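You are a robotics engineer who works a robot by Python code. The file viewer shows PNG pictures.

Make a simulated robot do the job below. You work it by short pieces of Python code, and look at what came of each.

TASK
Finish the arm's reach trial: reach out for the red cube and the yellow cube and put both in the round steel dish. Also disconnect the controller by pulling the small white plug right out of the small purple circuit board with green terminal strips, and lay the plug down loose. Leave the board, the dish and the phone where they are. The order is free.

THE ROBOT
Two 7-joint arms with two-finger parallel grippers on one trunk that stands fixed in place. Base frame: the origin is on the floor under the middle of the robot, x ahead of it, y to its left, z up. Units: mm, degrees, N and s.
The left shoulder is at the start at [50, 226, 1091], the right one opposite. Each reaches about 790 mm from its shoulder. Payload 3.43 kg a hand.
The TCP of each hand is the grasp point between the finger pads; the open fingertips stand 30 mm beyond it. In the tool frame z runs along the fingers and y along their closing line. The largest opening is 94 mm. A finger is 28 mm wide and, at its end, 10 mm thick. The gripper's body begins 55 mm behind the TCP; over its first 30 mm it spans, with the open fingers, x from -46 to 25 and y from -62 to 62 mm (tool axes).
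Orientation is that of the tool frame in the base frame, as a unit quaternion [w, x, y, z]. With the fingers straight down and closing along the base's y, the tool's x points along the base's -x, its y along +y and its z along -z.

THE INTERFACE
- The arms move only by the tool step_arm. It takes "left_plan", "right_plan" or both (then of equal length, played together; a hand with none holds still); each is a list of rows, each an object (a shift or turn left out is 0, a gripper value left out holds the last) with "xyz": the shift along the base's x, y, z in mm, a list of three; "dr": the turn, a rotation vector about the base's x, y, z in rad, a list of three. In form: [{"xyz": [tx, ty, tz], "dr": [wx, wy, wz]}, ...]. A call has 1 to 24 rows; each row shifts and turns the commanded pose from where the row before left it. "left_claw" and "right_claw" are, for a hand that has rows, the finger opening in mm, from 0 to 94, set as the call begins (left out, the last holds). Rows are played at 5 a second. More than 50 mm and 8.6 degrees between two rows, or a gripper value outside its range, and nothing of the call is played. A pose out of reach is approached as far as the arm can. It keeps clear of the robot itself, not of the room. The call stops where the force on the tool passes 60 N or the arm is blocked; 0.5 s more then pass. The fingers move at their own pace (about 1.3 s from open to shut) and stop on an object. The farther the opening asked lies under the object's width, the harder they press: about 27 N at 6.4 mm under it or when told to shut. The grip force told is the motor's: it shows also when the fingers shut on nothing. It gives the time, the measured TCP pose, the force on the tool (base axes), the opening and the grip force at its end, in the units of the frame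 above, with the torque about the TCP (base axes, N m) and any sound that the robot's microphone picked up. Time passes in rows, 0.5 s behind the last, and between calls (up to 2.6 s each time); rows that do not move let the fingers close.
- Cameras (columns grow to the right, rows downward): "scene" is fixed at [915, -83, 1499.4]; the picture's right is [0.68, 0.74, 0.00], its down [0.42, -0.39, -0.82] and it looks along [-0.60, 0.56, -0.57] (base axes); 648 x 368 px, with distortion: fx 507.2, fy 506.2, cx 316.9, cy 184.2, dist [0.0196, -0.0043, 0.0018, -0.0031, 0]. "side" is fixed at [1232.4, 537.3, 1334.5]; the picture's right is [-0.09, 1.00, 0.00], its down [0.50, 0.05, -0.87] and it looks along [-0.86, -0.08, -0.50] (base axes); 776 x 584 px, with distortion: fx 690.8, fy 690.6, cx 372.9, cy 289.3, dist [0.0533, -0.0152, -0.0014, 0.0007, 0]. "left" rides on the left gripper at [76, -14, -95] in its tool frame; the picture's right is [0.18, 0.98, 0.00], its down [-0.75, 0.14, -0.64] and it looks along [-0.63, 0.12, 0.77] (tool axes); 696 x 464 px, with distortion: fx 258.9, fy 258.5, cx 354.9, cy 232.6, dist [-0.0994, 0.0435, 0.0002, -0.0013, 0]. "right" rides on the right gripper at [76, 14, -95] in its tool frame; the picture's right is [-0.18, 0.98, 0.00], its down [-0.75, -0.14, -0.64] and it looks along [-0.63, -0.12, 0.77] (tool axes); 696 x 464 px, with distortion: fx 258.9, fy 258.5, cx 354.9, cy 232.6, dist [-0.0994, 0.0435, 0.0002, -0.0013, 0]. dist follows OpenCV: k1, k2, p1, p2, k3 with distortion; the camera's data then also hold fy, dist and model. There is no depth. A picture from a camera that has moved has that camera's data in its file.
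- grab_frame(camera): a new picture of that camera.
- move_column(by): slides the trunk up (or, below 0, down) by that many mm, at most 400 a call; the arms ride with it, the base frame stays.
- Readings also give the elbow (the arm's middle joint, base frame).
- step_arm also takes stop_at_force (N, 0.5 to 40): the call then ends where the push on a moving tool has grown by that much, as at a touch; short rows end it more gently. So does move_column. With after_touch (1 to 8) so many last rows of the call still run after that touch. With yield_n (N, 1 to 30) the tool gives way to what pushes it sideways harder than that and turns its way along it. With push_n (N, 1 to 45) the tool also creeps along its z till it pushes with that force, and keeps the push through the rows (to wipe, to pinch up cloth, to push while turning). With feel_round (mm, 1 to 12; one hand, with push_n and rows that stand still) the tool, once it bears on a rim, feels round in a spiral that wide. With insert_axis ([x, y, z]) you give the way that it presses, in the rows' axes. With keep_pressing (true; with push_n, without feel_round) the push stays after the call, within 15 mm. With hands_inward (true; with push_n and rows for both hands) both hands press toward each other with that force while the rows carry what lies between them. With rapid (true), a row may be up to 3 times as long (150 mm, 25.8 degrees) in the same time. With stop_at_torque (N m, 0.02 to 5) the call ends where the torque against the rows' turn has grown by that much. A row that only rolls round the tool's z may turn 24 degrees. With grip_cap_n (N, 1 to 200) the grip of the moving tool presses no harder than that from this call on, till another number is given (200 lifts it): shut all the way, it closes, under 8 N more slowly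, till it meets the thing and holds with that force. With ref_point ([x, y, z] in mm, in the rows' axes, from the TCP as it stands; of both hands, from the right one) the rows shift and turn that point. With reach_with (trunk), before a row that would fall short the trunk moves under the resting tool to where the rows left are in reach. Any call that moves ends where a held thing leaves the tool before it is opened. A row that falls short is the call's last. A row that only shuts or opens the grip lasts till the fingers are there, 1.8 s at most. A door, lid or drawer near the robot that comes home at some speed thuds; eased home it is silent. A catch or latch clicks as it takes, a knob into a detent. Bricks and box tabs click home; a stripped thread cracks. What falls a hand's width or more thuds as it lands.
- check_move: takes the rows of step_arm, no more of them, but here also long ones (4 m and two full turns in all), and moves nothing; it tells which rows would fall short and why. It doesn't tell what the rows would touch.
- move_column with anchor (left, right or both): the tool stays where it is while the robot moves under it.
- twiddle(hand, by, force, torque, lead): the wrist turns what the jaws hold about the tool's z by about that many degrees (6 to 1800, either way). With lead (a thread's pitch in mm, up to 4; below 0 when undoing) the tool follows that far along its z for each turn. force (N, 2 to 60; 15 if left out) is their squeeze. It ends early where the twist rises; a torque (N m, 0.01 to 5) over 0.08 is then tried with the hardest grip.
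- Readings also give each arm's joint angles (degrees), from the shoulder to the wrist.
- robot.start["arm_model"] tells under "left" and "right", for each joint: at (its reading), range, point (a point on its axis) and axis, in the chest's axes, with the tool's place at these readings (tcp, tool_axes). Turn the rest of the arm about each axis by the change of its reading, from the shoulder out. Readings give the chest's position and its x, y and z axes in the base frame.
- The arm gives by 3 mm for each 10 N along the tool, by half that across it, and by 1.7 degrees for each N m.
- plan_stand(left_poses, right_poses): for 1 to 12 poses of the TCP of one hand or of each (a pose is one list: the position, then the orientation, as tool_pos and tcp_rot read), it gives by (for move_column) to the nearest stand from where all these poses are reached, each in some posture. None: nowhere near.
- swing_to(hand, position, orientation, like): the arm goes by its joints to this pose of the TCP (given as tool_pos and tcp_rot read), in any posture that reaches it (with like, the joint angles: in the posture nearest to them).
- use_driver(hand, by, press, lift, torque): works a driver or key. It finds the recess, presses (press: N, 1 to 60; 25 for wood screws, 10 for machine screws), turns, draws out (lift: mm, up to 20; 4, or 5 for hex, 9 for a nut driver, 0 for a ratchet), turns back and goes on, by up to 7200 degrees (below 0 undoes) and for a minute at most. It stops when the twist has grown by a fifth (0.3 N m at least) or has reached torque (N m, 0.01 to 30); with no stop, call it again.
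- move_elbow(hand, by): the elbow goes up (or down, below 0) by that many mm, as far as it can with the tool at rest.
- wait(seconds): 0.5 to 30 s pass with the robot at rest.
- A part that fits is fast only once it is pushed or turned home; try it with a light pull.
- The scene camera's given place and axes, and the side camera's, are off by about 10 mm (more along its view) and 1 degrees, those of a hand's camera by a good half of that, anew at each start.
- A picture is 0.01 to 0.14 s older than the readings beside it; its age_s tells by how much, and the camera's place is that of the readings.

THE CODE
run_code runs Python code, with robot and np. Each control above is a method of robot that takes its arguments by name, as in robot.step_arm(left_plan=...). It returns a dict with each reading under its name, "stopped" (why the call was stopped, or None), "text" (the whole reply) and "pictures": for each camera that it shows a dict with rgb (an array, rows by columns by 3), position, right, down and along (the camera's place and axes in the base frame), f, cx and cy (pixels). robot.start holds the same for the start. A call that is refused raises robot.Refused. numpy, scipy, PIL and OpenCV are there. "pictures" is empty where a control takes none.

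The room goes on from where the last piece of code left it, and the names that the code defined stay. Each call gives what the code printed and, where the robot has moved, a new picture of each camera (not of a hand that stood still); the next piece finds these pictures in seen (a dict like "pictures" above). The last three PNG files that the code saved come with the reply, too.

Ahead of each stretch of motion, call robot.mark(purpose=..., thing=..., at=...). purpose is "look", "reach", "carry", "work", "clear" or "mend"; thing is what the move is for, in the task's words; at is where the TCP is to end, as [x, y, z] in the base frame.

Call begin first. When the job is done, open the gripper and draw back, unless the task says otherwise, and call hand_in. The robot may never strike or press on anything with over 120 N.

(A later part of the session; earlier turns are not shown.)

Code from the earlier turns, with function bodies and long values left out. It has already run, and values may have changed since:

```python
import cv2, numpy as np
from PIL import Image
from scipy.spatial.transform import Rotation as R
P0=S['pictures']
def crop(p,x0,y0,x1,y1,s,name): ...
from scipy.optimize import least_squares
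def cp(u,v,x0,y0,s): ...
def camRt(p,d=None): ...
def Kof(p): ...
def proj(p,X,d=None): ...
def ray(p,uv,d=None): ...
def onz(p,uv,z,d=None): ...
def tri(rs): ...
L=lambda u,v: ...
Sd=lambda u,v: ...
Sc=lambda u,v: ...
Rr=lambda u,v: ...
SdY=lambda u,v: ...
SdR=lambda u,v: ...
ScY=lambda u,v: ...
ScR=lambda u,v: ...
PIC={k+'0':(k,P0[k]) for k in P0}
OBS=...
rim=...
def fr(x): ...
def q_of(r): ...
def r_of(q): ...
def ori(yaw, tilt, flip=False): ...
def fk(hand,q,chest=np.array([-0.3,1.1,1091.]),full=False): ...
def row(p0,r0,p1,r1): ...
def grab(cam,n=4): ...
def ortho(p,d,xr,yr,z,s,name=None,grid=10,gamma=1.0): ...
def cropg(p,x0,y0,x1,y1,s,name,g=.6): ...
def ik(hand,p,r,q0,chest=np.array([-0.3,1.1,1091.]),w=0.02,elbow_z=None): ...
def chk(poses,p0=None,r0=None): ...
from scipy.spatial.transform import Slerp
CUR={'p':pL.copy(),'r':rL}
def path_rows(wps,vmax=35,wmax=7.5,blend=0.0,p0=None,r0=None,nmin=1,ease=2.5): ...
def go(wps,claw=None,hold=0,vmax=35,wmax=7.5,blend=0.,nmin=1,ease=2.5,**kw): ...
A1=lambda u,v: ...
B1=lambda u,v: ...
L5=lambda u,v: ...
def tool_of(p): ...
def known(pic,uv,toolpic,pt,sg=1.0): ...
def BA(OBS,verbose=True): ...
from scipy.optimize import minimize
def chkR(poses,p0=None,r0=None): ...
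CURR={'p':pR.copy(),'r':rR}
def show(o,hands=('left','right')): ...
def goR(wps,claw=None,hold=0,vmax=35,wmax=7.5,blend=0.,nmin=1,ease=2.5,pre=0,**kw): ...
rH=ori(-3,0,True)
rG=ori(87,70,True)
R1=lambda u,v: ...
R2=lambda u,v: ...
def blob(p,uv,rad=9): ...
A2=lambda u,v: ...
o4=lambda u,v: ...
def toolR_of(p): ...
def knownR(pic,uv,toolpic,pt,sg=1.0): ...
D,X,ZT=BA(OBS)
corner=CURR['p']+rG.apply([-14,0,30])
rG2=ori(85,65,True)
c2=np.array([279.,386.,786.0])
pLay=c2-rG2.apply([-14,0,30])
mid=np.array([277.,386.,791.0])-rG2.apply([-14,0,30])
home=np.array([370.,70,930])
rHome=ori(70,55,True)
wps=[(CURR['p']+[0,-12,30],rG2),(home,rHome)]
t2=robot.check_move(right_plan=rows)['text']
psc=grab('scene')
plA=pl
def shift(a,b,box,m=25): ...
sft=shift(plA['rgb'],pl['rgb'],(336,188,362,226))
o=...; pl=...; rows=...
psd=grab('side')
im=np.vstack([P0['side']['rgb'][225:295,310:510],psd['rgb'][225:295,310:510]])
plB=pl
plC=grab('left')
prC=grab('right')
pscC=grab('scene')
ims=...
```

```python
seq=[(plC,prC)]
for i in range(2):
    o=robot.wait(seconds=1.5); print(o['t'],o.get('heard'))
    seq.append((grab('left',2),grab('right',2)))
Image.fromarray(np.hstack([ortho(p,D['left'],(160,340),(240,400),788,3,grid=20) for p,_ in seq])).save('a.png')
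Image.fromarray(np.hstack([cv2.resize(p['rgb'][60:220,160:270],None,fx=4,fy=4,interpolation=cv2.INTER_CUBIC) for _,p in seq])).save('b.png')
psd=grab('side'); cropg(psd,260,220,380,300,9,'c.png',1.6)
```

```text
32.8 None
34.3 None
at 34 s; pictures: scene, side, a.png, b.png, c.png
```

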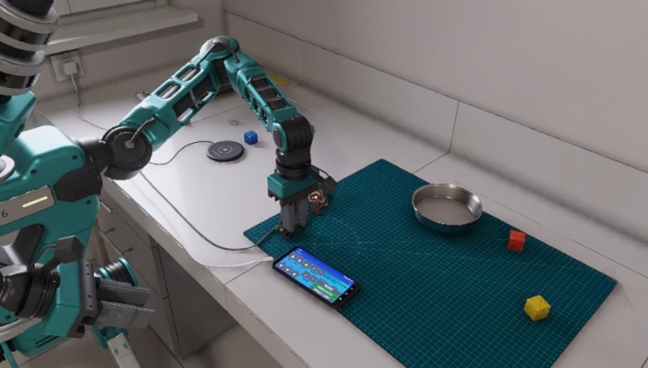

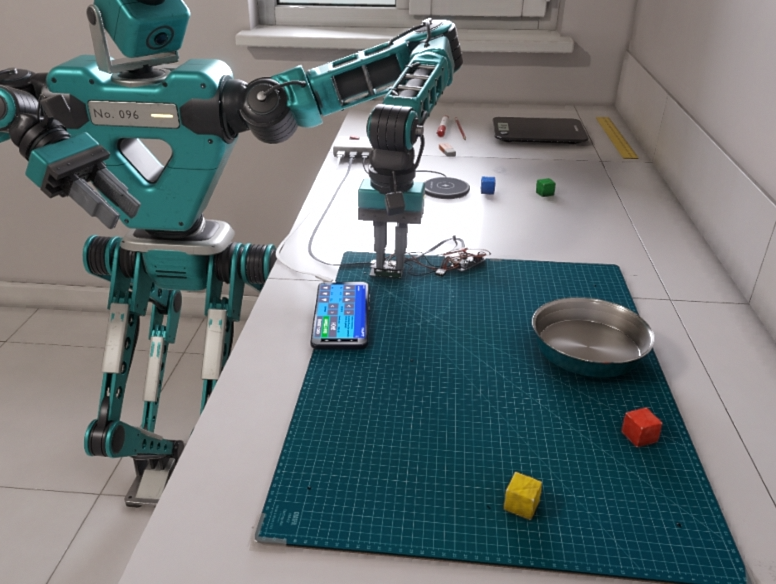

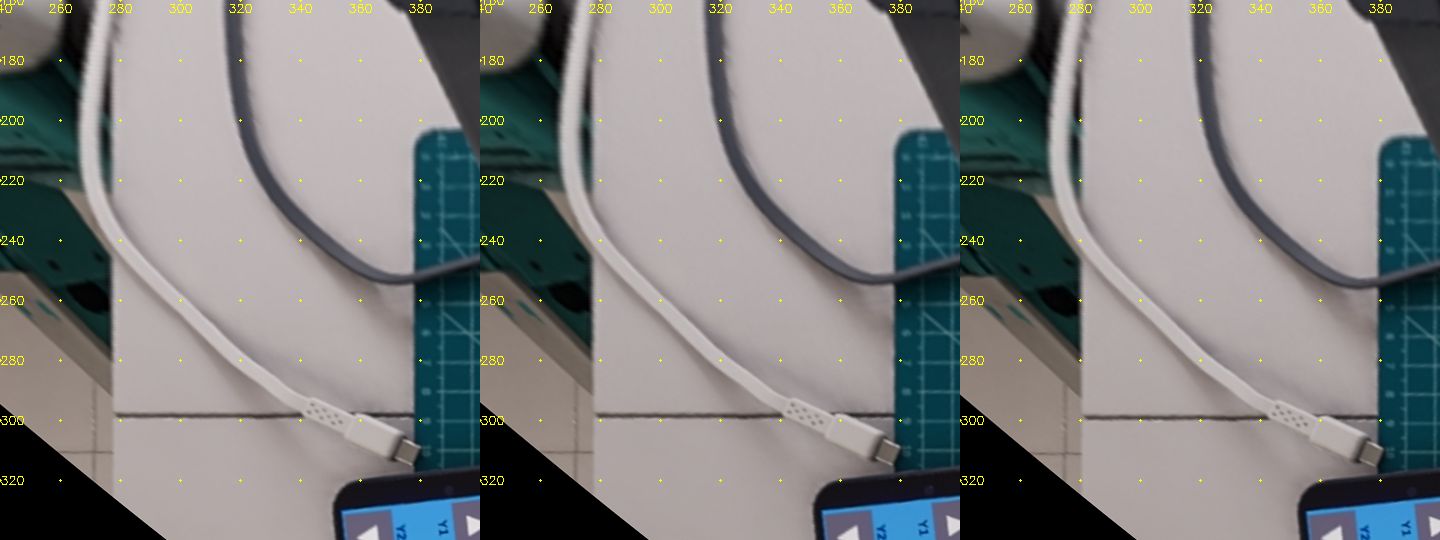

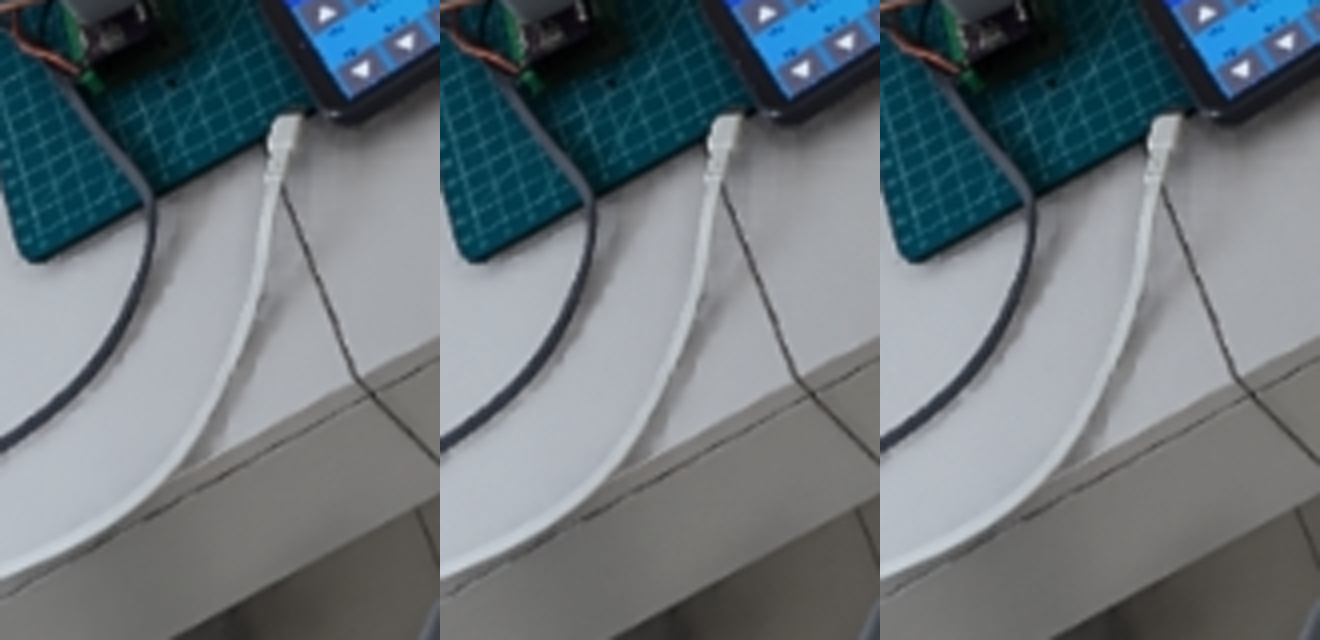

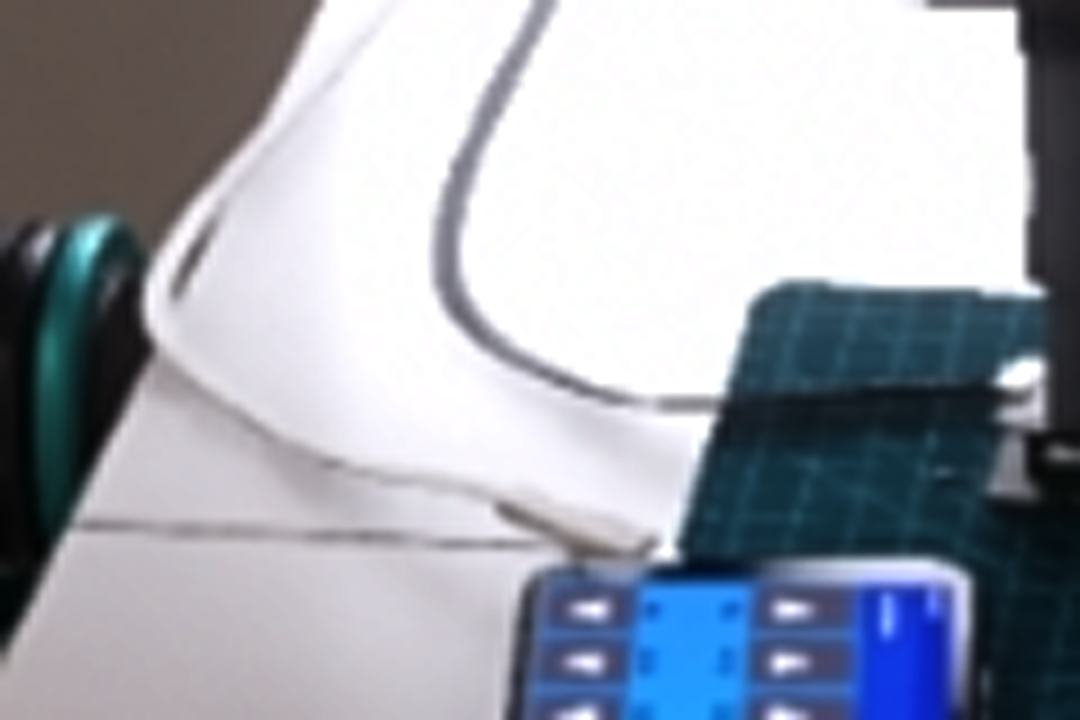

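```python
PLUG_REF=seq[-1][1]
rim['right1']=[R1(*uv)[1] for uv in [(36,203),(48,235),(100,268),(170,281),(260,279),(340,250),(388,215),(400,185)]]
s=least_squares(fr,[450,730,825,70]); DISH=s.x; print('dish',s.x,np.std(s.fun))
YC=np.mean([X[k] for k in ['y1','y2','y3','y4']],0); RC=np.mean([X[k] for k in ['r1','r2','r3','r4']],0); print(YC,RC)
sh=np.array([49.5,225.6,973.3]); ZM=785.0
def boxpts(x,y,z,st=5):
    g=np.meshgrid(*[np.linspace(a,b,max(2,int(abs(b-a)/st)+1)) for a,b in (x,y,z)],indexing='ij'); P=np.stack([a.ravel() for a in g],1)
    m=np.zeros(len(P),bool)
    for k,(a,b) in enumerate((x,y,z)): m|=np.isclose(P[:,k],a)|np.isclose(P[:,k],b)
    return P[m]
def grip_pts(w):
    P=[boxpts((-25,25),(-53,53),(-110,-55)),boxpts((-46,-25),(-17,17),(-100,-56))]
    for s_ in (1,-1):
        P+=[boxpts((-14,14),(s_*w/2,s_*(w/2+10)),(0,30)),boxpts((-14.5,14.5),(s_*w/2,s_*(w/2+15)),(-72,3))]
    a=np.linspace(0,2*np.pi,30)
    for z_ in np.arange(-230,-109,10): P.append(np.stack([43*np.cos(a),43*np.sin(a),np.full(30,z_)],1))
    return np.vstack(P)
def clear(p,r,GP):
    W=r.apply(GP)+p
    dr=np.hypot(W[:,0]-DISH[0],W[:,1]-DISH[1])-DISH[3]; dz=W[:,2]-DISH[2]
    sd=np.where((dr>0)&(dz>0),np.hypot(dr,dz),np.maximum(dr-0.3*np.minimum(dz,0),dz))
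    return W[:,2].min()-ZM,sd.min()
def ori3(yaw,pitch,roll): return ori(yaw,90-pitch,True)*R.from_euler('z',roll,degrees=True)
def wd(p,r): return np.linalg.norm(p-190*r.apply([0,0,1])-sh)
for nm,c,keys,w in [('yellow',YC,['y1','y2','y3','y4'],60),('red',RC,['r1','r2','r3','r4'],94)]:
    GP=grip_pts(w); cc=np.array([c[0],c[1],804.]); C=np.array([[X[k][0],X[k][1],804] for k in keys])
    az=np.degrees(np.arctan2(*(cc-sh)[1::-1]))
    for lim,cl in [(595,6),(597.5,6),(597.5,4)]:
        def un(x): return x[:3],ori3(*x[3:])
        def loc(x,Q): p,r=un(x); return r.inv().apply(Q-p)
        def con(x):
            p,r=un(x); a,b=clear(p,r,GP); l=loc(x,C)
            return np.array([a-cl+1,b-cl,lim-wd(p,r),w/2-4-np.abs(l[:,1]).max(),loc(x,cc)[0]+8,8-abs(x[5])])
        best=None
        for dy in [0,5,10]:
            r_=ori3(az+dy,20,0); x0=np.r_[cc-28*r_.apply([0,0,1])+[10*(dy>0),-10*(dy>0),4],az+dy,20,0.5]
            s=minimize(lambda x:loc(x,cc)[2]+.02*x[5]**2,x0,constraints=[{'type':'ineq','fun':con}],method='COBYLA',options={'maxiter':1500,'rhobeg':3})
            if con(s.x).min()>-.2 and (best is None or s.fun<best.fun): best=s
        print(nm,round(az,1),lim,cl,best.x,'centre in tool',loc(best.x,cc),'corners z',loc(best.x,C)[:,2],con(best.x))
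```

```text
dish [459.11 734.67 827.12  75.43] 1.0774649154079388
[728.23 629.81 812.74] [611.99 768.52 812.4 ]
yellow 30.8 595 6 [712.68 614.13 818.51  29.06  16.24  -0.  ] centre in tool [-8.   -6.15 24.42] corners z [ 5.85 26.69 42.87 22.29] [  0.   101.67  -0.     0.51  -0.     8.  ]
yellow 30.8 597.5 6 [714.46 615.7  818.02  29.6   16.66  -0.  ] centre in tool [-8.   -5.47 22.17] corners z [ 3.67 24.61 40.54 19.87] [  0.   102.74   0.     1.22  -0.     8.  ]
yellow 30.8 597.5 4 [715.19 615.   817.43  28.9   15.44  -0.  ] centre in tool [-8.   -6.66 21.48] corners z [ 2.83 23.7  40.01 19.39] [  0.   104.51  -0.     0.    -0.     8.  ]
red 44.0 595 6 [610.08 736.53 822.99  43.9   28.82   7.31] centre in tool [ -8.   -20.88  29.8 ] corners z [14.95 22.23 44.77 37.23] [ 0.   -0.   -0.    4.79  0.    0.69]
red 44.0 597.5 6 [613.35 734.29 822.3   40.82  29.98   6.1 ] centre in tool [ -8.   -26.09  27.64] corners z [13.37 19.33 42.06 35.79] [ 0.   0.  -0.  -0.   0.   1.9]
red 44.0 597.5 4 [609.7  741.85 821.36  45.48  27.92   8.  ] centre in tool [ -8.   -16.11  26.35] corners z [11.18 19.16 41.63 33.42] [ 0.05 -0.   -0.    9.36  0.    0.  ]
at 34 s; pictures: none, as the robot has not moved
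```

```python
CUR['p']=np.array([272.7,459.4,831.0]); CUR['r']=rH
rY=ori3(29.5,17,0); zY=rY.apply([0,0,1])
def poseY(d,r=rY,xo=-8): return np.array([YC[0],YC[1],804.])-r.apply([xo,0,d])
preY=poseY(62)+[0,0,8]
wps=[(CUR['p']+[2,0,45],ori(-1,0,True)),([430,500,885],ori(15,35,True)),(preY,rY)]
rows,poses=path_rows(wps,vmax=36,wmax=7,blend=.6,ease=3); print(len(rows),robot.check_move(left_plan=rows)['text'])
print([np.round(clear(p,r,grip_pts(20))[0]) for p,r in poses])
print([np.round(p+r.apply([0,0,30])) for p,r in poses[:5]])
for d in [28,25,23,22,21,20,19]:
    print(d,round(wd(poseY(d),rY),1),clear(poseY(d),rY,grip_pts(60)),robot.check_move(left_plan=rows+[row(preY,rY,poseY(d),rY)])['text'])
```

```text
17 every row is in reach
[np.float64(27.0), np.float64(46.0), np.float64(60.0), np.float64(61.0), np.float64(62.0), np.float64(63.0), np.float64(65.0), np.float64(66.0), np.float64(62.0), np.float64(57.0), np.float64(52.0), np.float64(47.0), np.float64(43.0), np.float64(38.0), np.float64(34.0), np.float64(29.0), np.float64(25.0)]
[array([274., 460., 812.]), array([277., 460., 831.]), array([297., 465., 846.]), array([326., 472., 849.]), array([356., 480., 851.])]
28 592.1 (np.float64(7.219642470114422), np.float64(101.36737060279563)) every row is in reach
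25 595.0 (np.float64(6.342527355946231), np.float64(102.12544616828748)) every row is in reach
23 597.0 (np.float64(5.757783946500922), np.float64(102.80670300738322)) every row is in reach
22 598.0 (np.float64(5.46541224177804), np.float64(103.16765299024316)) every row is in reach
21 599.0 (np.float64(5.173040537055385), np.float64(103.53330459175316)) every row is in reach
20 600.0 (np.float64(4.880668832332731), np.float64(103.90363590060558)) every row is in reach
19 601.0 (np.float64(4.588297127609849), np.float64(104.27341628951226)) every row is in reach
at 34 s; pictures: scene, side
```

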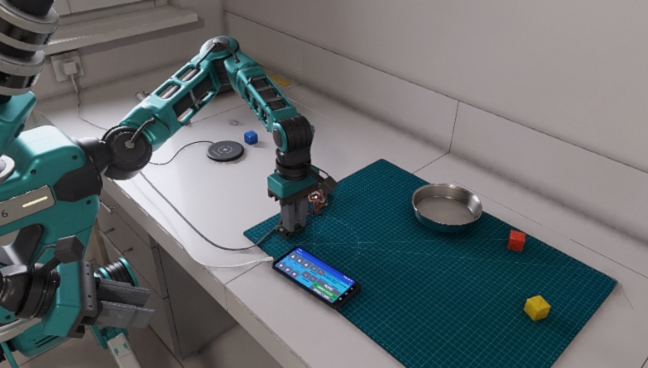

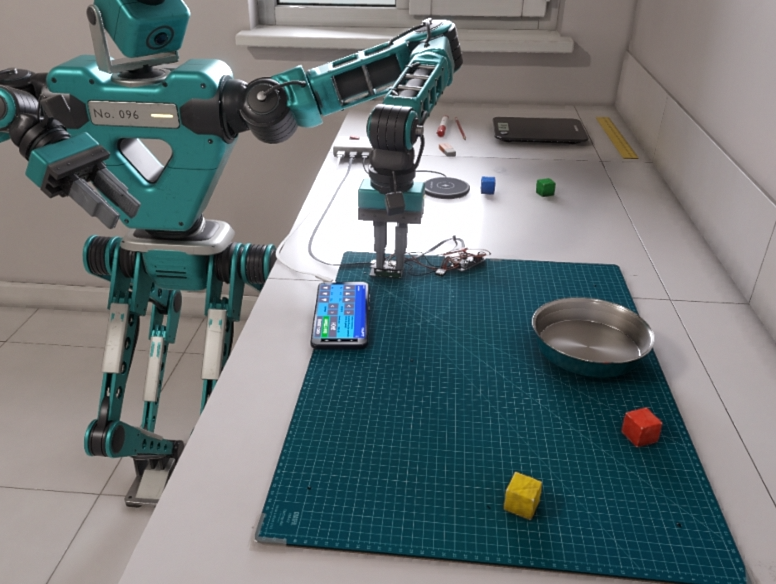

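```python
low=np.array([-0.5,0,973.3])
qn=np.array([41.2,114.5,-45.0,121.5,105.4,-79.6,-169.8])
up=CUR['p']+[8,0,55]; rUp=ori(0,0,True)
qa,e,el=ik('left',up,rUp,qn,low); print(qa,e,el)
rPre=ori3(29.5,22,0); preY=poseY(70,rPre)+[0,0,30]
print(preY,wd(preY,rPre),clear(preY,rPre,grip_pts(20)))
for ez in [960,1000,1030]:
    qb,e,el=ik('left',preY,rPre,np.array([95,55,-100,50,140,-25,-130.]),low,w=.005,elbow_z=ez); print(ez,qb,round(e,2),el)
    qc,e,el=ik('left',poseY(22.5),rY,qb,low,w=.005); print('   final',qc,round(e,2),el)
    if ez==1000:
        QB=qb
        for u in np.linspace(0,1,11):
            t,Rt,pts=fk('left',qa+(qb-qa)*u,low,True); print('     ',t,pts[3],np.round(clear(t,R.from_matrix(Rt),grip_pts(20))))
```

```text
[  40.05  113.73  -33.07  117.51  110.22  -89.81 -166.81] 0.0044195940812012495 [  -9.93  508.07 1070.  ]
[674.35 599.33 867.64] 553.0679663407684 (np.float64(58.42116060923581), np.float64(110.03346947698752))
960 [  85.82   57.24  -90.03   52.9    38.73  -30.18 -122.52] 0.0 [230.16 470.25 960.06]
   final [  78.86   38.6   -90.28   16.05   51.51   -9.2  -135.36] 0.01 [294.6  399.54 924.9 ]
1000 [ 101.23   54.81 -121.28   52.89   43.38  -24.07 -107.24] 0.0 [236.87 464.04 999.95]
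   final [  83.5    37.59 -120.79   16.06   62.99   -5.87 -119.08] 0.01 [297.86 397.35 934.71]
      [280.7 459.4 886. ] [  -9.93  508.07 1070.  ] [ 71. 226.]
      [320.06 489.8  860.17] [   1.82  518.85 1039.66] [ 43. 177.]
      [358.77 517.3  831.88] [  19.45  525.98 1012.51] [ 13. 130.]
      [397.31 540.48 803.54] [ 42.08 529.48 989.73] [-16.  89.]
      [436.16 559.03 778.45] [ 68.63 529.41 972.33] [-42.  59.]
      [475.68 573.49 760.2 ] [ 97.84 525.9  961.  ] [-60.  45.]
      [516.06 584.68 752.24] [128.35 519.13 956.17] [-68.  40.]
      [557.18 593.2  757.44] [158.8  509.3  957.94] [-62.  42.]
      [598.35 599.02 777.9 ] [187.84 496.67 966.16] [-39.  57.]
      [638.15 601.44 814.68] [214.23 481.5  980.39] [ 1. 80.]
      [674.35 599.33 867.64] [236.87 464.04 999.95] [ 58. 110.]
1030 [ 110.4    49.59 -144.31   52.89   44.36  -18.54  -91.52] 0.01 [ 247.96  449.4  1029.82]
   final [  86.52   35.27 -147.     16.08   67.59   -2.66  -99.23] 0.03 [302.25 392.19 941.16]
at 34 s; pictures: none, as the robot has not moved
```

```python
def simq(poses,q,p0,r0,sub=3,verbose=True):
    out=[]; a,b=p0,r0
    for p,r in poses:
        sl=Slerp([0,1],R.concatenate([b,r]))
        for u in np.linspace(0,1,sub+1)[1:]:
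            q,e,el=ik('left',a+(p-a)*u,sl(u),q,low)
        a,b=p,r; out.append((q,e,el))
        if verbose: print(np.round(p),np.round(q),round(e,1),np.round(el))
    return out
rPre=ori3(29.5,22,0); preY=poseY(66,rPre)+[0,0,14]
for mid in [([430,500,885],ori(15,35,True)),([500,530,900],ori(22,35,True))]:
    wps=[(CUR['p']+[2,0,45],ori(-1,0,True)),mid,(preY,rPre)]
    rows,poses=path_rows(wps,vmax=36,wmax=7,blend=.6,ease=3)
    simq(poses,qn,CUR['p'],CUR['r']); print()
```

```text
[274. 460. 842.] [  41.  115.  -43.  121.  106.  -82. -169.] 0.0 [ -15.  507. 1069.]
[277. 460. 861.] [  41.  114.  -39.  119.  108.  -85. -168.] 0.0 [ -13.  508. 1068.]
[294. 464. 876.] [  42.  113.  -36.  118.  107.  -85. -166.] 0.0 [ -10.  510. 1065.]
[320. 471. 879.] [  42.  111.  -35.  116.  104.  -81. -163.] 0.0 [  -4.  513. 1058.]
[347. 478. 880.] [  42.  109.  -35.  115.   99.  -77. -160.] 0.0 [   4.  517. 1050.]
[374. 485. 882.] [  41.  106.  -34.  113.   94.  -72. -156.] 0.0 [  13.  520. 1040.]
[400. 492. 883.] [  41.  103.  -34.  112.   89.  -68. -152.] 0.0 [  23.  524. 1029.]
[428. 500. 884.] [  40.  100.  -33.  110.   82.  -64. -147.] 0.0 [  36.  527. 1016.]
[458. 512. 881.] [  40.   94.  -31.  106.   74.  -64. -146.] 0.0 [ 57. 529. 991.]
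[490. 524. 877.] [  41.   87.  -31.  101.   65.  -64. -145.] 0.0 [ 81. 528. 963.]
[521. 537. 872.] [  43.   80.  -31.   96.   58.  -63. -146.] 0.0 [106. 523. 938.]
[552. 550. 868.] [  45.   74.  -32.   89.   50.  -61. -146.] 0.0 [130. 514. 918.]
[584. 563. 863.] [  48.   68.  -33.   82.   43.  -57. -146.] 0.0 [155. 502. 902.]
[615. 576. 859.] [  51.   62.  -34.   74.   37.  -52. -147.] 0.0 [181. 487. 890.]
[646. 588. 855.] [  55.   55.  -35.   64.   31.  -45. -147.] 0.0 [209. 469. 883.]
[667. 597. 852.] [  58.   51.  -35.   55.   27.  -40. -147.] 0.0 [229. 454. 882.]
[678. 601. 850.] [  60.   48.  -36.   50.   25.  -37. -147.] 0.0 [240. 445. 883.]

[274. 460. 842.] [  41.  115.  -43.  121.  106.  -82. -169.] 0.0 [ -15.  508. 1068.]
[278. 461. 861.] [  41.  114.  -39.  119.  108.  -86. -168.] 0.0 [ -12.  508. 1068.]
[298. 467. 877.] [  40.  112.  -34.  116.  107.  -87. -166.] 0.0 [  -4.  512. 1061.]
[330. 477. 882.] [  39.  107.  -31.  113.  102.  -86. -162.] 0.0 [  12.  518. 1047.]
[362. 487. 885.] [  37.  102.  -26.  109.   96.  -85. -159.] 0.0 [  31.  525. 1028.]
[395. 497. 889.] [  36.   95.  -21.  105.   88.  -87. -156.] 0.0 [ 54. 529. 999.]
[427. 507. 892.] [  39.   86.  -19.  101.   79.  -90. -154.] 0.0 [ 82. 528. 963.]
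[460. 517. 896.] [  44.   79.  -20.   97.   70.  -90. -154.] 0.0 [108. 522. 939.]
[492. 528. 897.] [  48.   74.  -22.   93.   62.  -88. -153.] 0.0 [131. 515. 924.]
[524. 540. 893.] [  49.   70.  -23.   89.   55.  -82. -153.] 0.0 [147. 508. 913.]
[554. 552. 885.] [  50.   66.  -25.   84.   49.  -75. -153.] 0.0 [162. 500. 902.]
[585. 564. 876.] [  51.   62.  -26.   79.   42.  -67. -153.] 0.0 [177. 489. 892.]
[616. 576. 867.] [  52.   57.  -27.   72.   36.  -58. -152.] 0.0 [196. 477. 882.]
[647. 589. 859.] [  55.   52.  -28.   63.   29.  -49. -152.] 0.0 [217. 460. 876.]
[667. 597. 853.] [  57.   49.  -29.   55.   25.  -42. -151.] 0.0 [234. 447. 874.]
[678. 601. 850.] [  59.   46.  -29.   50.   23.  -38. -151.] 0.0 [243. 439. 875.]
at 34 s; pictures: none, as the robot has not moved
```

```python
for mids in [[([450,470,885],ori(10,60,True))],[([470,490,885],ori(15,68,True))],[([470,540,885],ori(30,65,True))],[([480,450,885],ori(10,65,True))],[([490,490,900],ori(25,65,True)),([620,520,890],ori(29,70,True))],[([480,490,885],ori(25,70,True))]]:
    wps=[(CUR['p']+[2,0,45],ori(-1,0,True))]+mids+[(preY,rPre)]
    rows,poses=path_rows(wps,vmax=36,wmax=7.5,blend=.6,ease=3)
    out=simq(poses,qn,CUR['p'],CUR['r'],verbose=False)
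    print(mids[0][0],len(rows),np.round(out[-1][0]),np.round(out[-1][2]),min(o_[2][2] for o_ in out).round(),max(o_[1] for o_ in out).round(1),[int(clear(p,r,grip_pts(20))[0]) for p,r in poses],robot.check_move(left_plan=rows)['text'][:100])
```

```text
[450, 470, 885] 19 [  67.   53.  -55.   50.   30.  -34. -137.] [235. 458. 908.] 908.0 0.0 [27, 46, 59, 60, 60, 61, 63, 65, 67, 70, 70, 66, 62, 57, 53, 49, 45, 42, 40] every row is in reach
[470, 490, 885] 20 [  70.   54.  -62.   50.   32.  -33. -134.] [234. 461. 918.] 917.0 0.0 [26, 46, 58, 59, 59, 60, 61, 63, 65, 68, 71, 74, 70, 66, 61, 55, 50, 45, 42, 40] every row is in reach
[470, 540, 885] 19 [  66.   52.  -52.   50.   29.  -34. -139.] [236. 457. 905.] 904.0 0.0 [27, 47, 59, 59, 59, 59, 61, 62, 65, 67, 71, 72, 68, 62, 57, 51, 46, 42, 40] every row is in reach
[480, 450, 885] 20 [  67.   53.  -54.   50.   30.  -34. -138.] [236. 457. 907.] 906.0 0.0 [26, 45, 58, 60, 60, 60, 62, 63, 66, 69, 72, 72, 68, 63, 59, 54, 50, 45, 42, 40] every row is in reach
[490, 490, 900] 20 [  64.   51.  -46.   50.   28.  -35. -142.] [237. 453. 897.] 893.0 0.0 [26, 46, 59, 62, 63, 65, 68, 71, 75, 79, 84, 88, 87, 85, 83, 77, 66, 53, 45, 40] every row is in reach
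[480, 490, 885] 20 [  67.   53.  -55.   50.   30.  -34. -137.] [235. 458. 909.] 907.0 0.0 [27, 46, 58, 59, 59, 59, 61, 62, 64, 67, 70, 74, 72, 68, 62, 57, 51, 46, 42, 40] every row is in reach
at 34 s; pictures: scene, side
```

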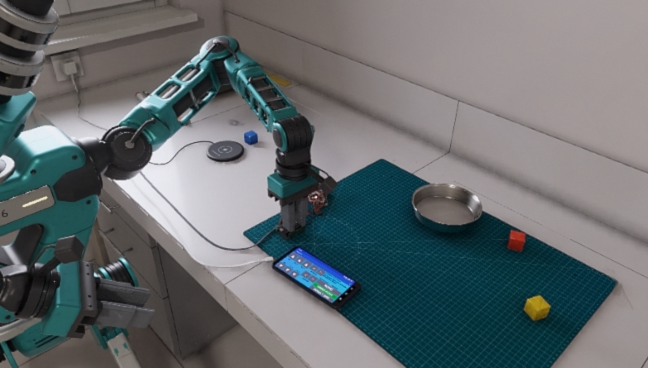

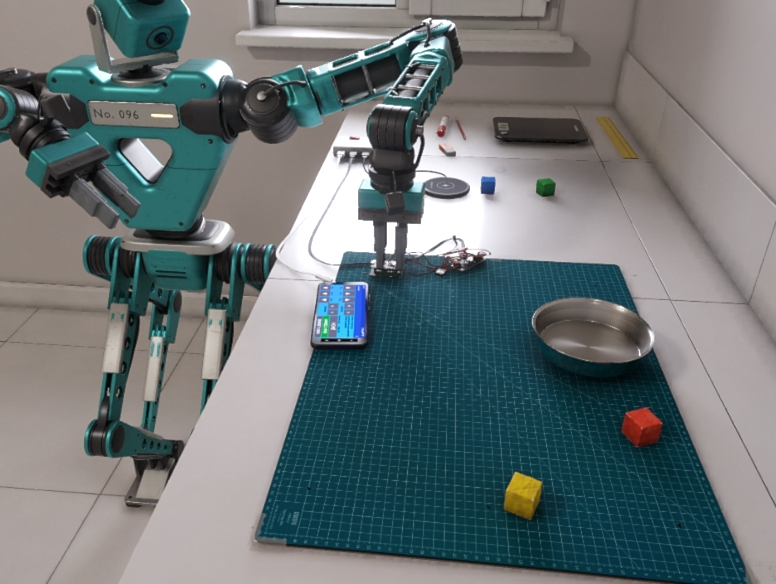

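```python
wps=[(CUR['p']+[2,0,45],ori(-1,0,True)),([470,490,885],ori(15,68,True)),([585,552,872],ori(23,68,True))]
robot.mark(purpose='reach',thing='yellow cube',at=[float(a) for a in preY])
o=go(wps,vmax=36,wmax=7.5,blend=.6,ease=3)
if o['left_elbow'][2]>915 and not o['stopped']:
    o=go([(preY,rPre)],claw=62,vmax=30,ease=2.5)
PIC['left5']=('left',grab('left')); psd=grab('side'); psc=grab('scene')
cropg(PIC['left5'][1],240,60,470,260,5,'a.png',.8)
```

```text
stopped None t 38.2 chest [0.4, 0.1, 973.9] [-2.0, 265.0]
left tool_pos=[584.7, 554.2, 871.2] tcp_rot=[-0.11, 0.812, 0.167, 0.548] ft_force=[-0.1, -0.1, 0.3] wrist_torque=[0.0, -0.02, -0.01] grip_width=19.6 finger_force=0.0 joint angles=[57.5, 76.4, -56.5, 88.6, 30.9, -39.9, -121.9] elbow=[128.0, 517.5, 939.6]
right tool_pos=[370.3, 71.8, 931.5] tcp_rot=[-0.265, 0.727, 0.508, 0.379] ft_force=[0.2, -0.7, -0.4] wrist_torque=[0.02, -0.01, -0.01] grip_width=29.9 finger_force=0.0 joint angles=[83.4, 28.9, -69.5, 124.7, -109.6, 57.8, 29.2] elbow=[323.0, -357.0, 948.9]
left joints allow a turn about the tool's z of [50.0, -360.0]
stopped None t 39.7 chest [0.5, 0.1, 973.6] [-2.0, 265.0]
left tool_pos=[677.0, 602.3, 847.1] tcp_rot=[-0.141, 0.802, 0.211, 0.541] ft_force=[-0.4, 0.2, -0.2] wrist_torque=[0.0, -0.02, 0.01] grip_width=61.6 finger_force=0.0 joint angles=[69.6, 53.9, -60.6, 49.9, 32.1, -32.1, -135.1] elbow=[234.6, 460.4, 915.6]
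right tool_pos=[370.4, 71.8, 931.5] tcp_rot=[-0.265, 0.727, 0.508, 0.379] ft_force=[0.5, 0.3, 1.1] wrist_torque=[0.01, -0.02, 0.01] grip_width=29.9 finger_force=0.1 joint angles=[83.5, 28.9, -69.5, 124.7, -109.5, 57.8, 29.2] elbow=[323.0, -357.0, 948.9]
left joints allow a turn about the tool's z of [90.0, -360.0]
at 40 s; pictures: scene, left, side, a.png
```

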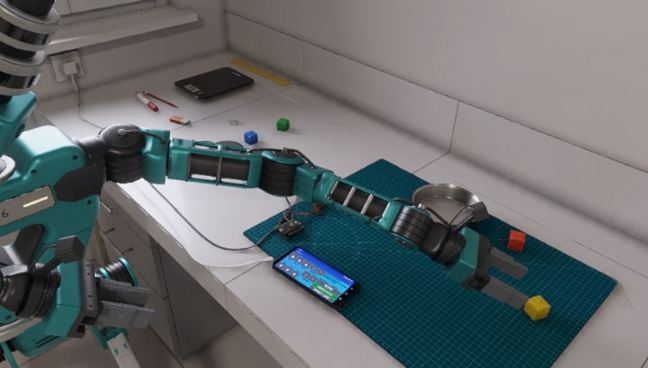

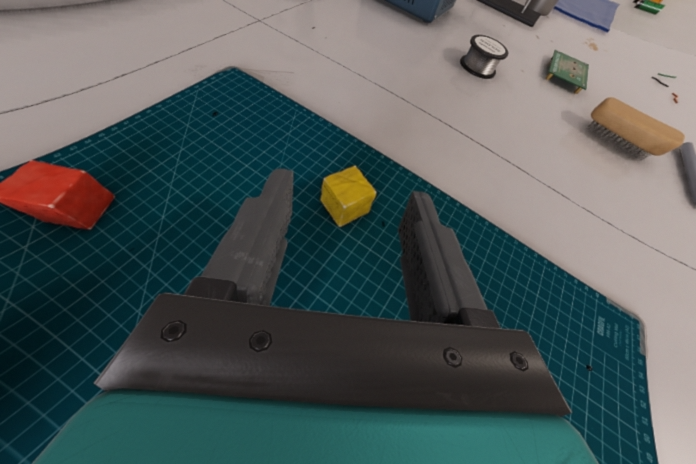

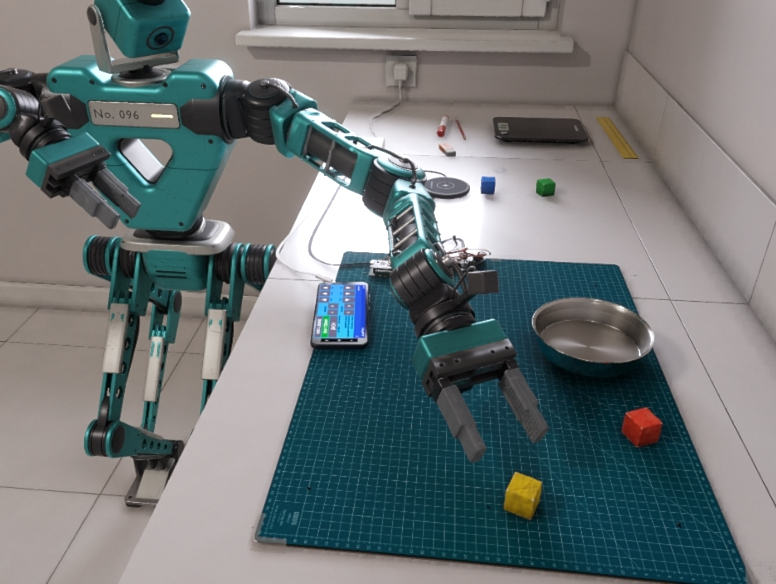

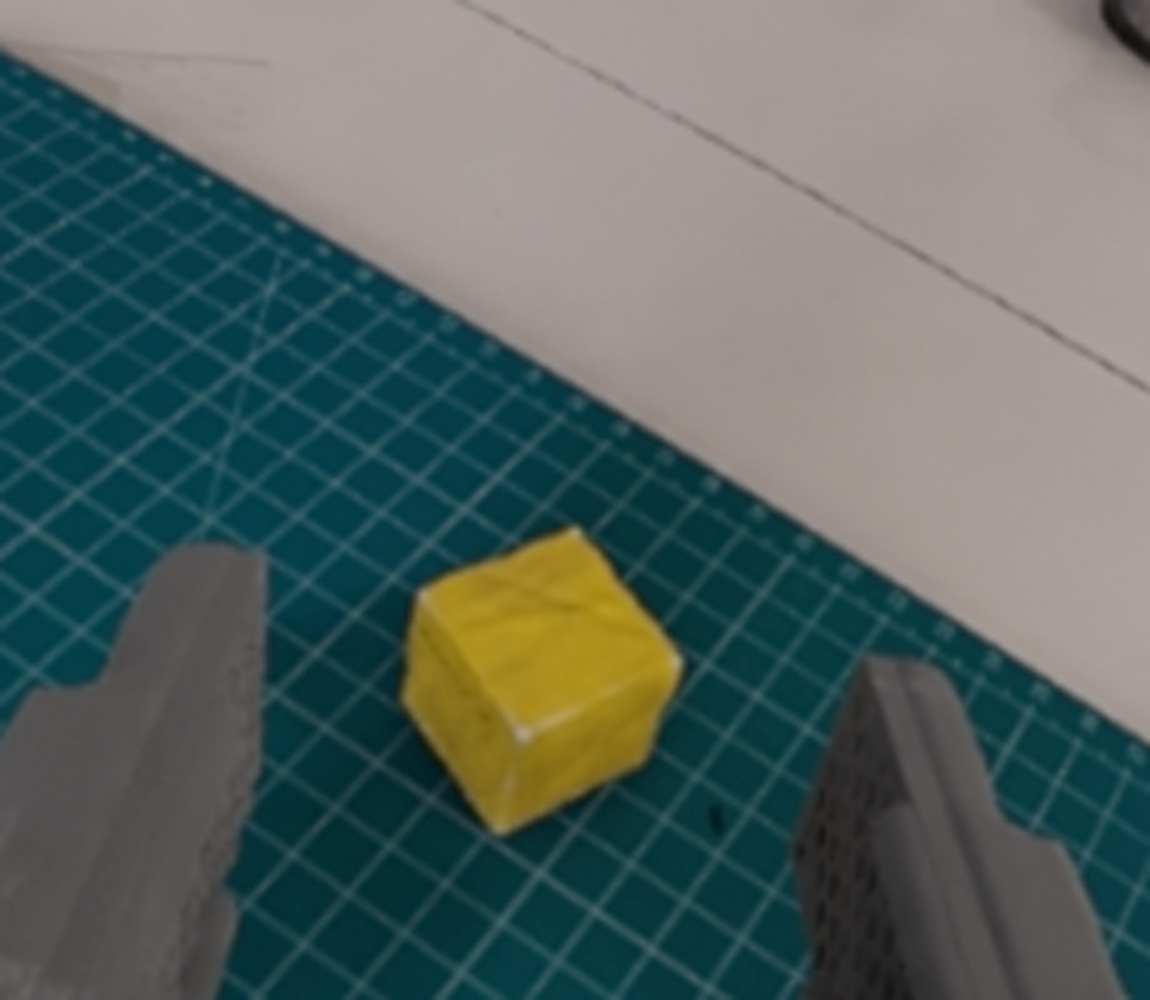

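```python
L5_=lambda u,v:('left5',cp(u,v,240,60,5))
for n,uv in {'y1':(521,735),'y2':(421,592),'y3':(577,528),'y4':(683,661),'y4b':(646,761)}.items(): OBS[n].append(L5_(*uv))
OBS['y1b']=[L5_(500,836),R1(948,281)]
OBS['ms3'].append(('left5',np.array([214.,113.5])))
OBS['ms4']=[('left5',np.array([589.,368.])),Sd(237,863)]
OBS['r4'].append(('left5',np.array([86.,172.]))); OBS['r4b'].append(('left5',np.array([114.,196.]))); OBS['r1b'].append(('left5',np.array([90.,229.]))); OBS['r1'].append(('left5',np.array([52.,205.]))); OBS['r3'].append(('left5',np.array([31.,160.])))
D,X,ZT=BA(OBS,False); print(D,ZT)
for n in X:
    if n[0] in 'yrm': print(n,X[n],[round(float(np.linalg.norm(proj(PIC[c][1],X[n],D[PIC[c][0]])[0]-uv)),1) for c,uv in OBS[n]])
YC=np.mean([X[k] for k in ['y1','y2','y3','y4']],0); RC=np.mean([X[k] for k in ['r1','r2','r3','r4']],0); print(YC,RC)
t,Rt=tool_of(PIC['left5'][1]); print(t,CUR['p'],fk('left',o['left_joint angles'],np.array(o['chest position']))[0])
def overlay(p,d,t,Rt,w,box,s,name):
    x0,y0,x1,y1=box
    im=cv2.resize(p['rgb'][y0:y1,x0:x1],None,fx=s,fy=s,interpolation=cv2.INTER_CUBIC); im=(255*(im/255.)**.7).astype(np.uint8)
    import itertools
    for B in [((-25,25),(-53,53),(-110,-55)),((-46,-25),(-17,17),(-100,-56)),((-14,14),(w/2,w/2+10),(0,30)),((-14,14),(-w/2,-w/2-10),(0,30))]:
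        C=np.array(list(itertools.product(*B))); uv=(proj(p,C@Rt.T+t,d)-[x0,y0]+.5)*s
        for i in range(8):
            for k in (1,2,4):
                if not i&k: cv2.line(im,tuple(uv[i].astype(int)),tuple(uv[i|k].astype(int)),(255,0,255),1)
    Image.fromarray(im).save(name)
overlay(psd,D['side'],t,Rt,62,(380,270,580,530),4,'a.png'); overlay(psc,D['scene'],t,Rt,62,(390,190,570,330),6,'b.png')
```

```text
{'scene': array([ 2.17,  6.2 , 16.24, -0.11,  0.53, -0.29]), 'side': array([-1.79,  8.81,  5.3 , -0.52, -0.59, -0.32]), 'left': array([ 2.02, -4.61,  3.14, -0.42,  0.13,  0.14]), 'right': array([ 5.36,  3.02,  6.51,  0.26,  0.17, -0.18])} 784.24059035017
mA [200.69 376.18 784.39] [0.1, 0.4, 0.2, 0.0]
mB [199.91 825.34 783.97] [0.2, 0.2, 0.1]
mC [801.73 375.8  783.85] [0.5, 0.1]
ms1 [275.53 778.21 784.24] [0.0, 0.1]
ms2 [500.15 507.86 784.46] [0.5, 0.4, 0.2, 0.2, 0.3]
ms3 [735.72 779.17 784.26] [0.2, 0.1, 0.4, 0.3]
mrad [330.42 465.18 784.57] [0.3, 0.3, 0.2, 0.6, 1.0, 0.9, 0.4, 2.0]
y1 [711.34 624.02 811.22] [0.6, 0.4, 0.2, 0.3]
y2 [722.18 648.63 810.76] [0.2, 0.6, 0.1, 0.3]
y3 [746.73 637.98 811.14] [0.7, 0.5, 0.3]
y4 [736.42 613.39 811.34] [0.1, 0.0, 0.2, 0.3]
y4b [736.78 612.72 784.23] [0.1, 0.3, 0.2]
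y3b [747.46 638.06 784.06] [0.1, 0.2]
r1 [607.99 751.55 811.35] [0.1, 1.3, 1.5, 0.2]
r2 [594.19 776.79 810.44] [0.0, 0.1]
r3 [619.88 787.14 810.77] [0.4, 0.4, 0.2]
r4 [631.44 762.77 810.13] [1.3, 0.4, 0.3, 0.3]
r4b [631.33 763.42 784.02] [0.1, 0.5, 0.1]
r1b [607.2  751.67 783.95] [0.5, 0.7, 0.6, 0.1]
relief2 [263.33 387.54 802.88] [0.7, 1.3]
y1b [711.38 623.44 783.89] [0.1, 0.1]
ms4 [729.51 414.75 784.16] [0.1, 0.2]
[729.17 631.   811.12] [613.38 769.56 810.67]
[676.34 602.82 846.74] [677.58 601.15 850.14] [677.56 603.81 847.77]
at 40 s; pictures: a.png, b.png
```

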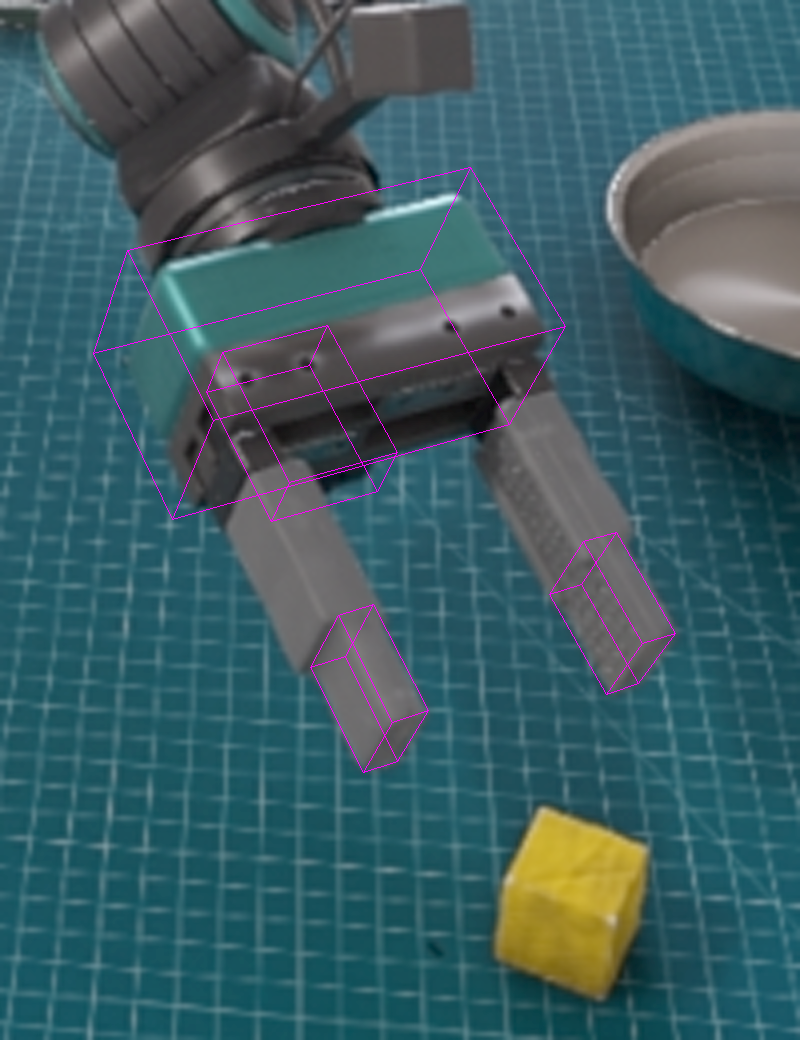

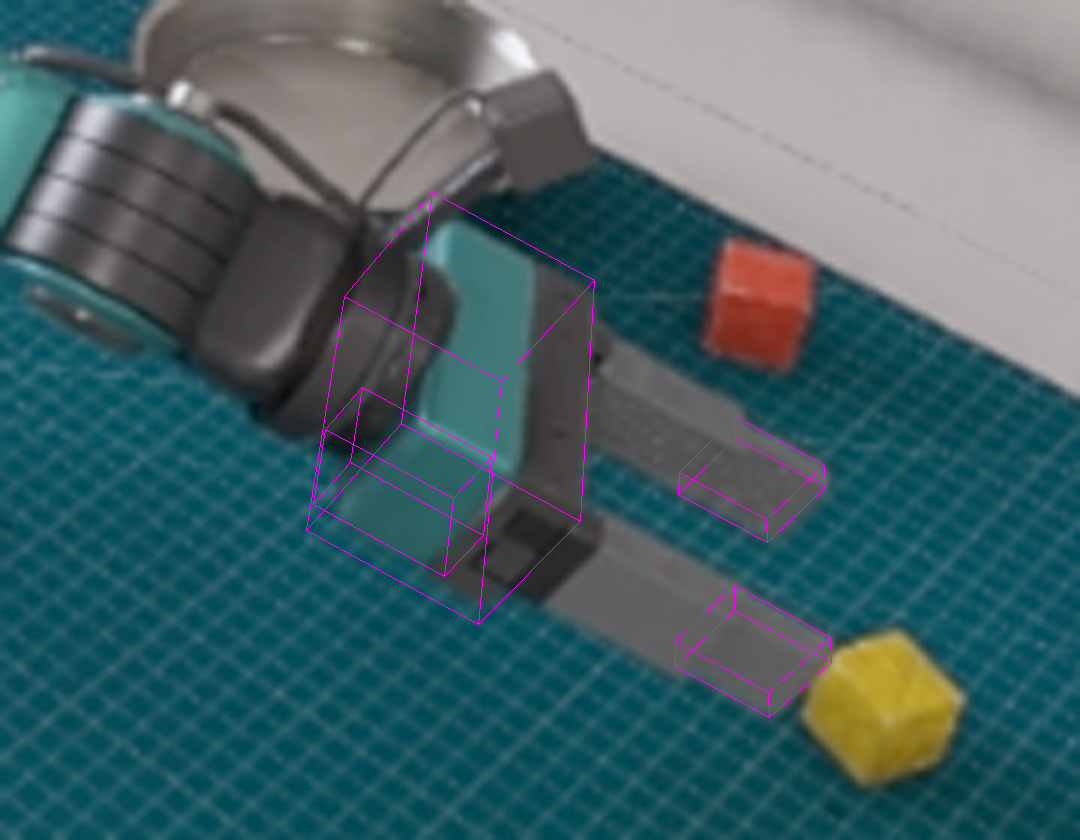

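```python
sh=np.array([50.3,225.7,973.6]); ZM=784.2
CUR['p']=np.array([676.9,602.7,847.1])
rY=ori3(29.8,16.7,0)
def poseY(d,r=rY,xo=-8): return np.array([YC[0],YC[1],803.3])-r.apply([xo,0,d])
pY=poseY(22.0); print(pY,wd(pY,rY),clear(pY,rY,grip_pts(62)))
wps=[(poseY(36)+[0,0,3],rY),(pY,rY)]
rows,poses=path_rows(wps,vmax=6,blend=.8,ease=3); print(len(rows),robot.check_move(left_plan=rows)['text'])
robot.mark(purpose='reach',thing='yellow cube',at=[float(a) for a in pY])
o=go(wps,vmax=6,blend=.8,ease=3,stop_at_force=8,claw=54)
pl=grab('left'); psd=grab('side'); psc=grab('scene')
t,Rt=tool_of(pl); print(t)
for k in ['y1','y2','y3','y4']: print(k,Rt.T@(X[k]-t))
cropg(pl,240,80,470,300,5,'c.png',.8)
overlay(psd,D['side'],t,Rt,54,(430,390,600,560),6,'a.png'); overlay(psc,D['scene'],t,Rt,54,(420,220,600,360),6,'b.png')
```

```text
[712.88 621.67 817.28] 598.6417053607038 (np.float64(5.1168657441554615), np.float64(103.78036868564031))
11 every row is in reach
stopped None t 42.7 chest [0.5, 0.0, 974.4] [-2.0, 265.0]
left tool_pos=[712.9, 621.3, 818.4] tcp_rot=[-0.153, 0.776, 0.206, 0.576] ft_force=[0.0, -0.1, -0.5] wrist_torque=[-0.02, 0.0, -0.03] grip_width=53.6 finger_force=0.1 joint angles=[75.4, 34.5, -53.5, 9.4, 45.7, -9.7, -164.6] elbow=[304.2, 382.5, 922.4]
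right tool_pos=[370.3, 71.8, 931.3] tcp_rot=[-0.265, 0.727, 0.508, 0.379] ft_force=[-0.2, 0.0, 0.9] wrist_torque=[0.0, -0.02, 0.01] grip_width=29.9 finger_force=0.2 joint angles=[83.3, 28.9, -69.6, 124.7, -109.7, 57.8, 29.2] elbow=[323.0, -357.0, 948.9]
left joints allow a turn about the tool's z of [50.0, -350.0]
[712.84 620.98 817.62]
y1 [-6.06 -3.41  2.04]
y2 [ -0.18 -19.46  22.8 ]
y3 [ 4.8   1.92 38.11]
y4 [-1.18 18.22 17.88]
at 43 s; pictures: scene, left, side, c.png, a.png, b.png
```

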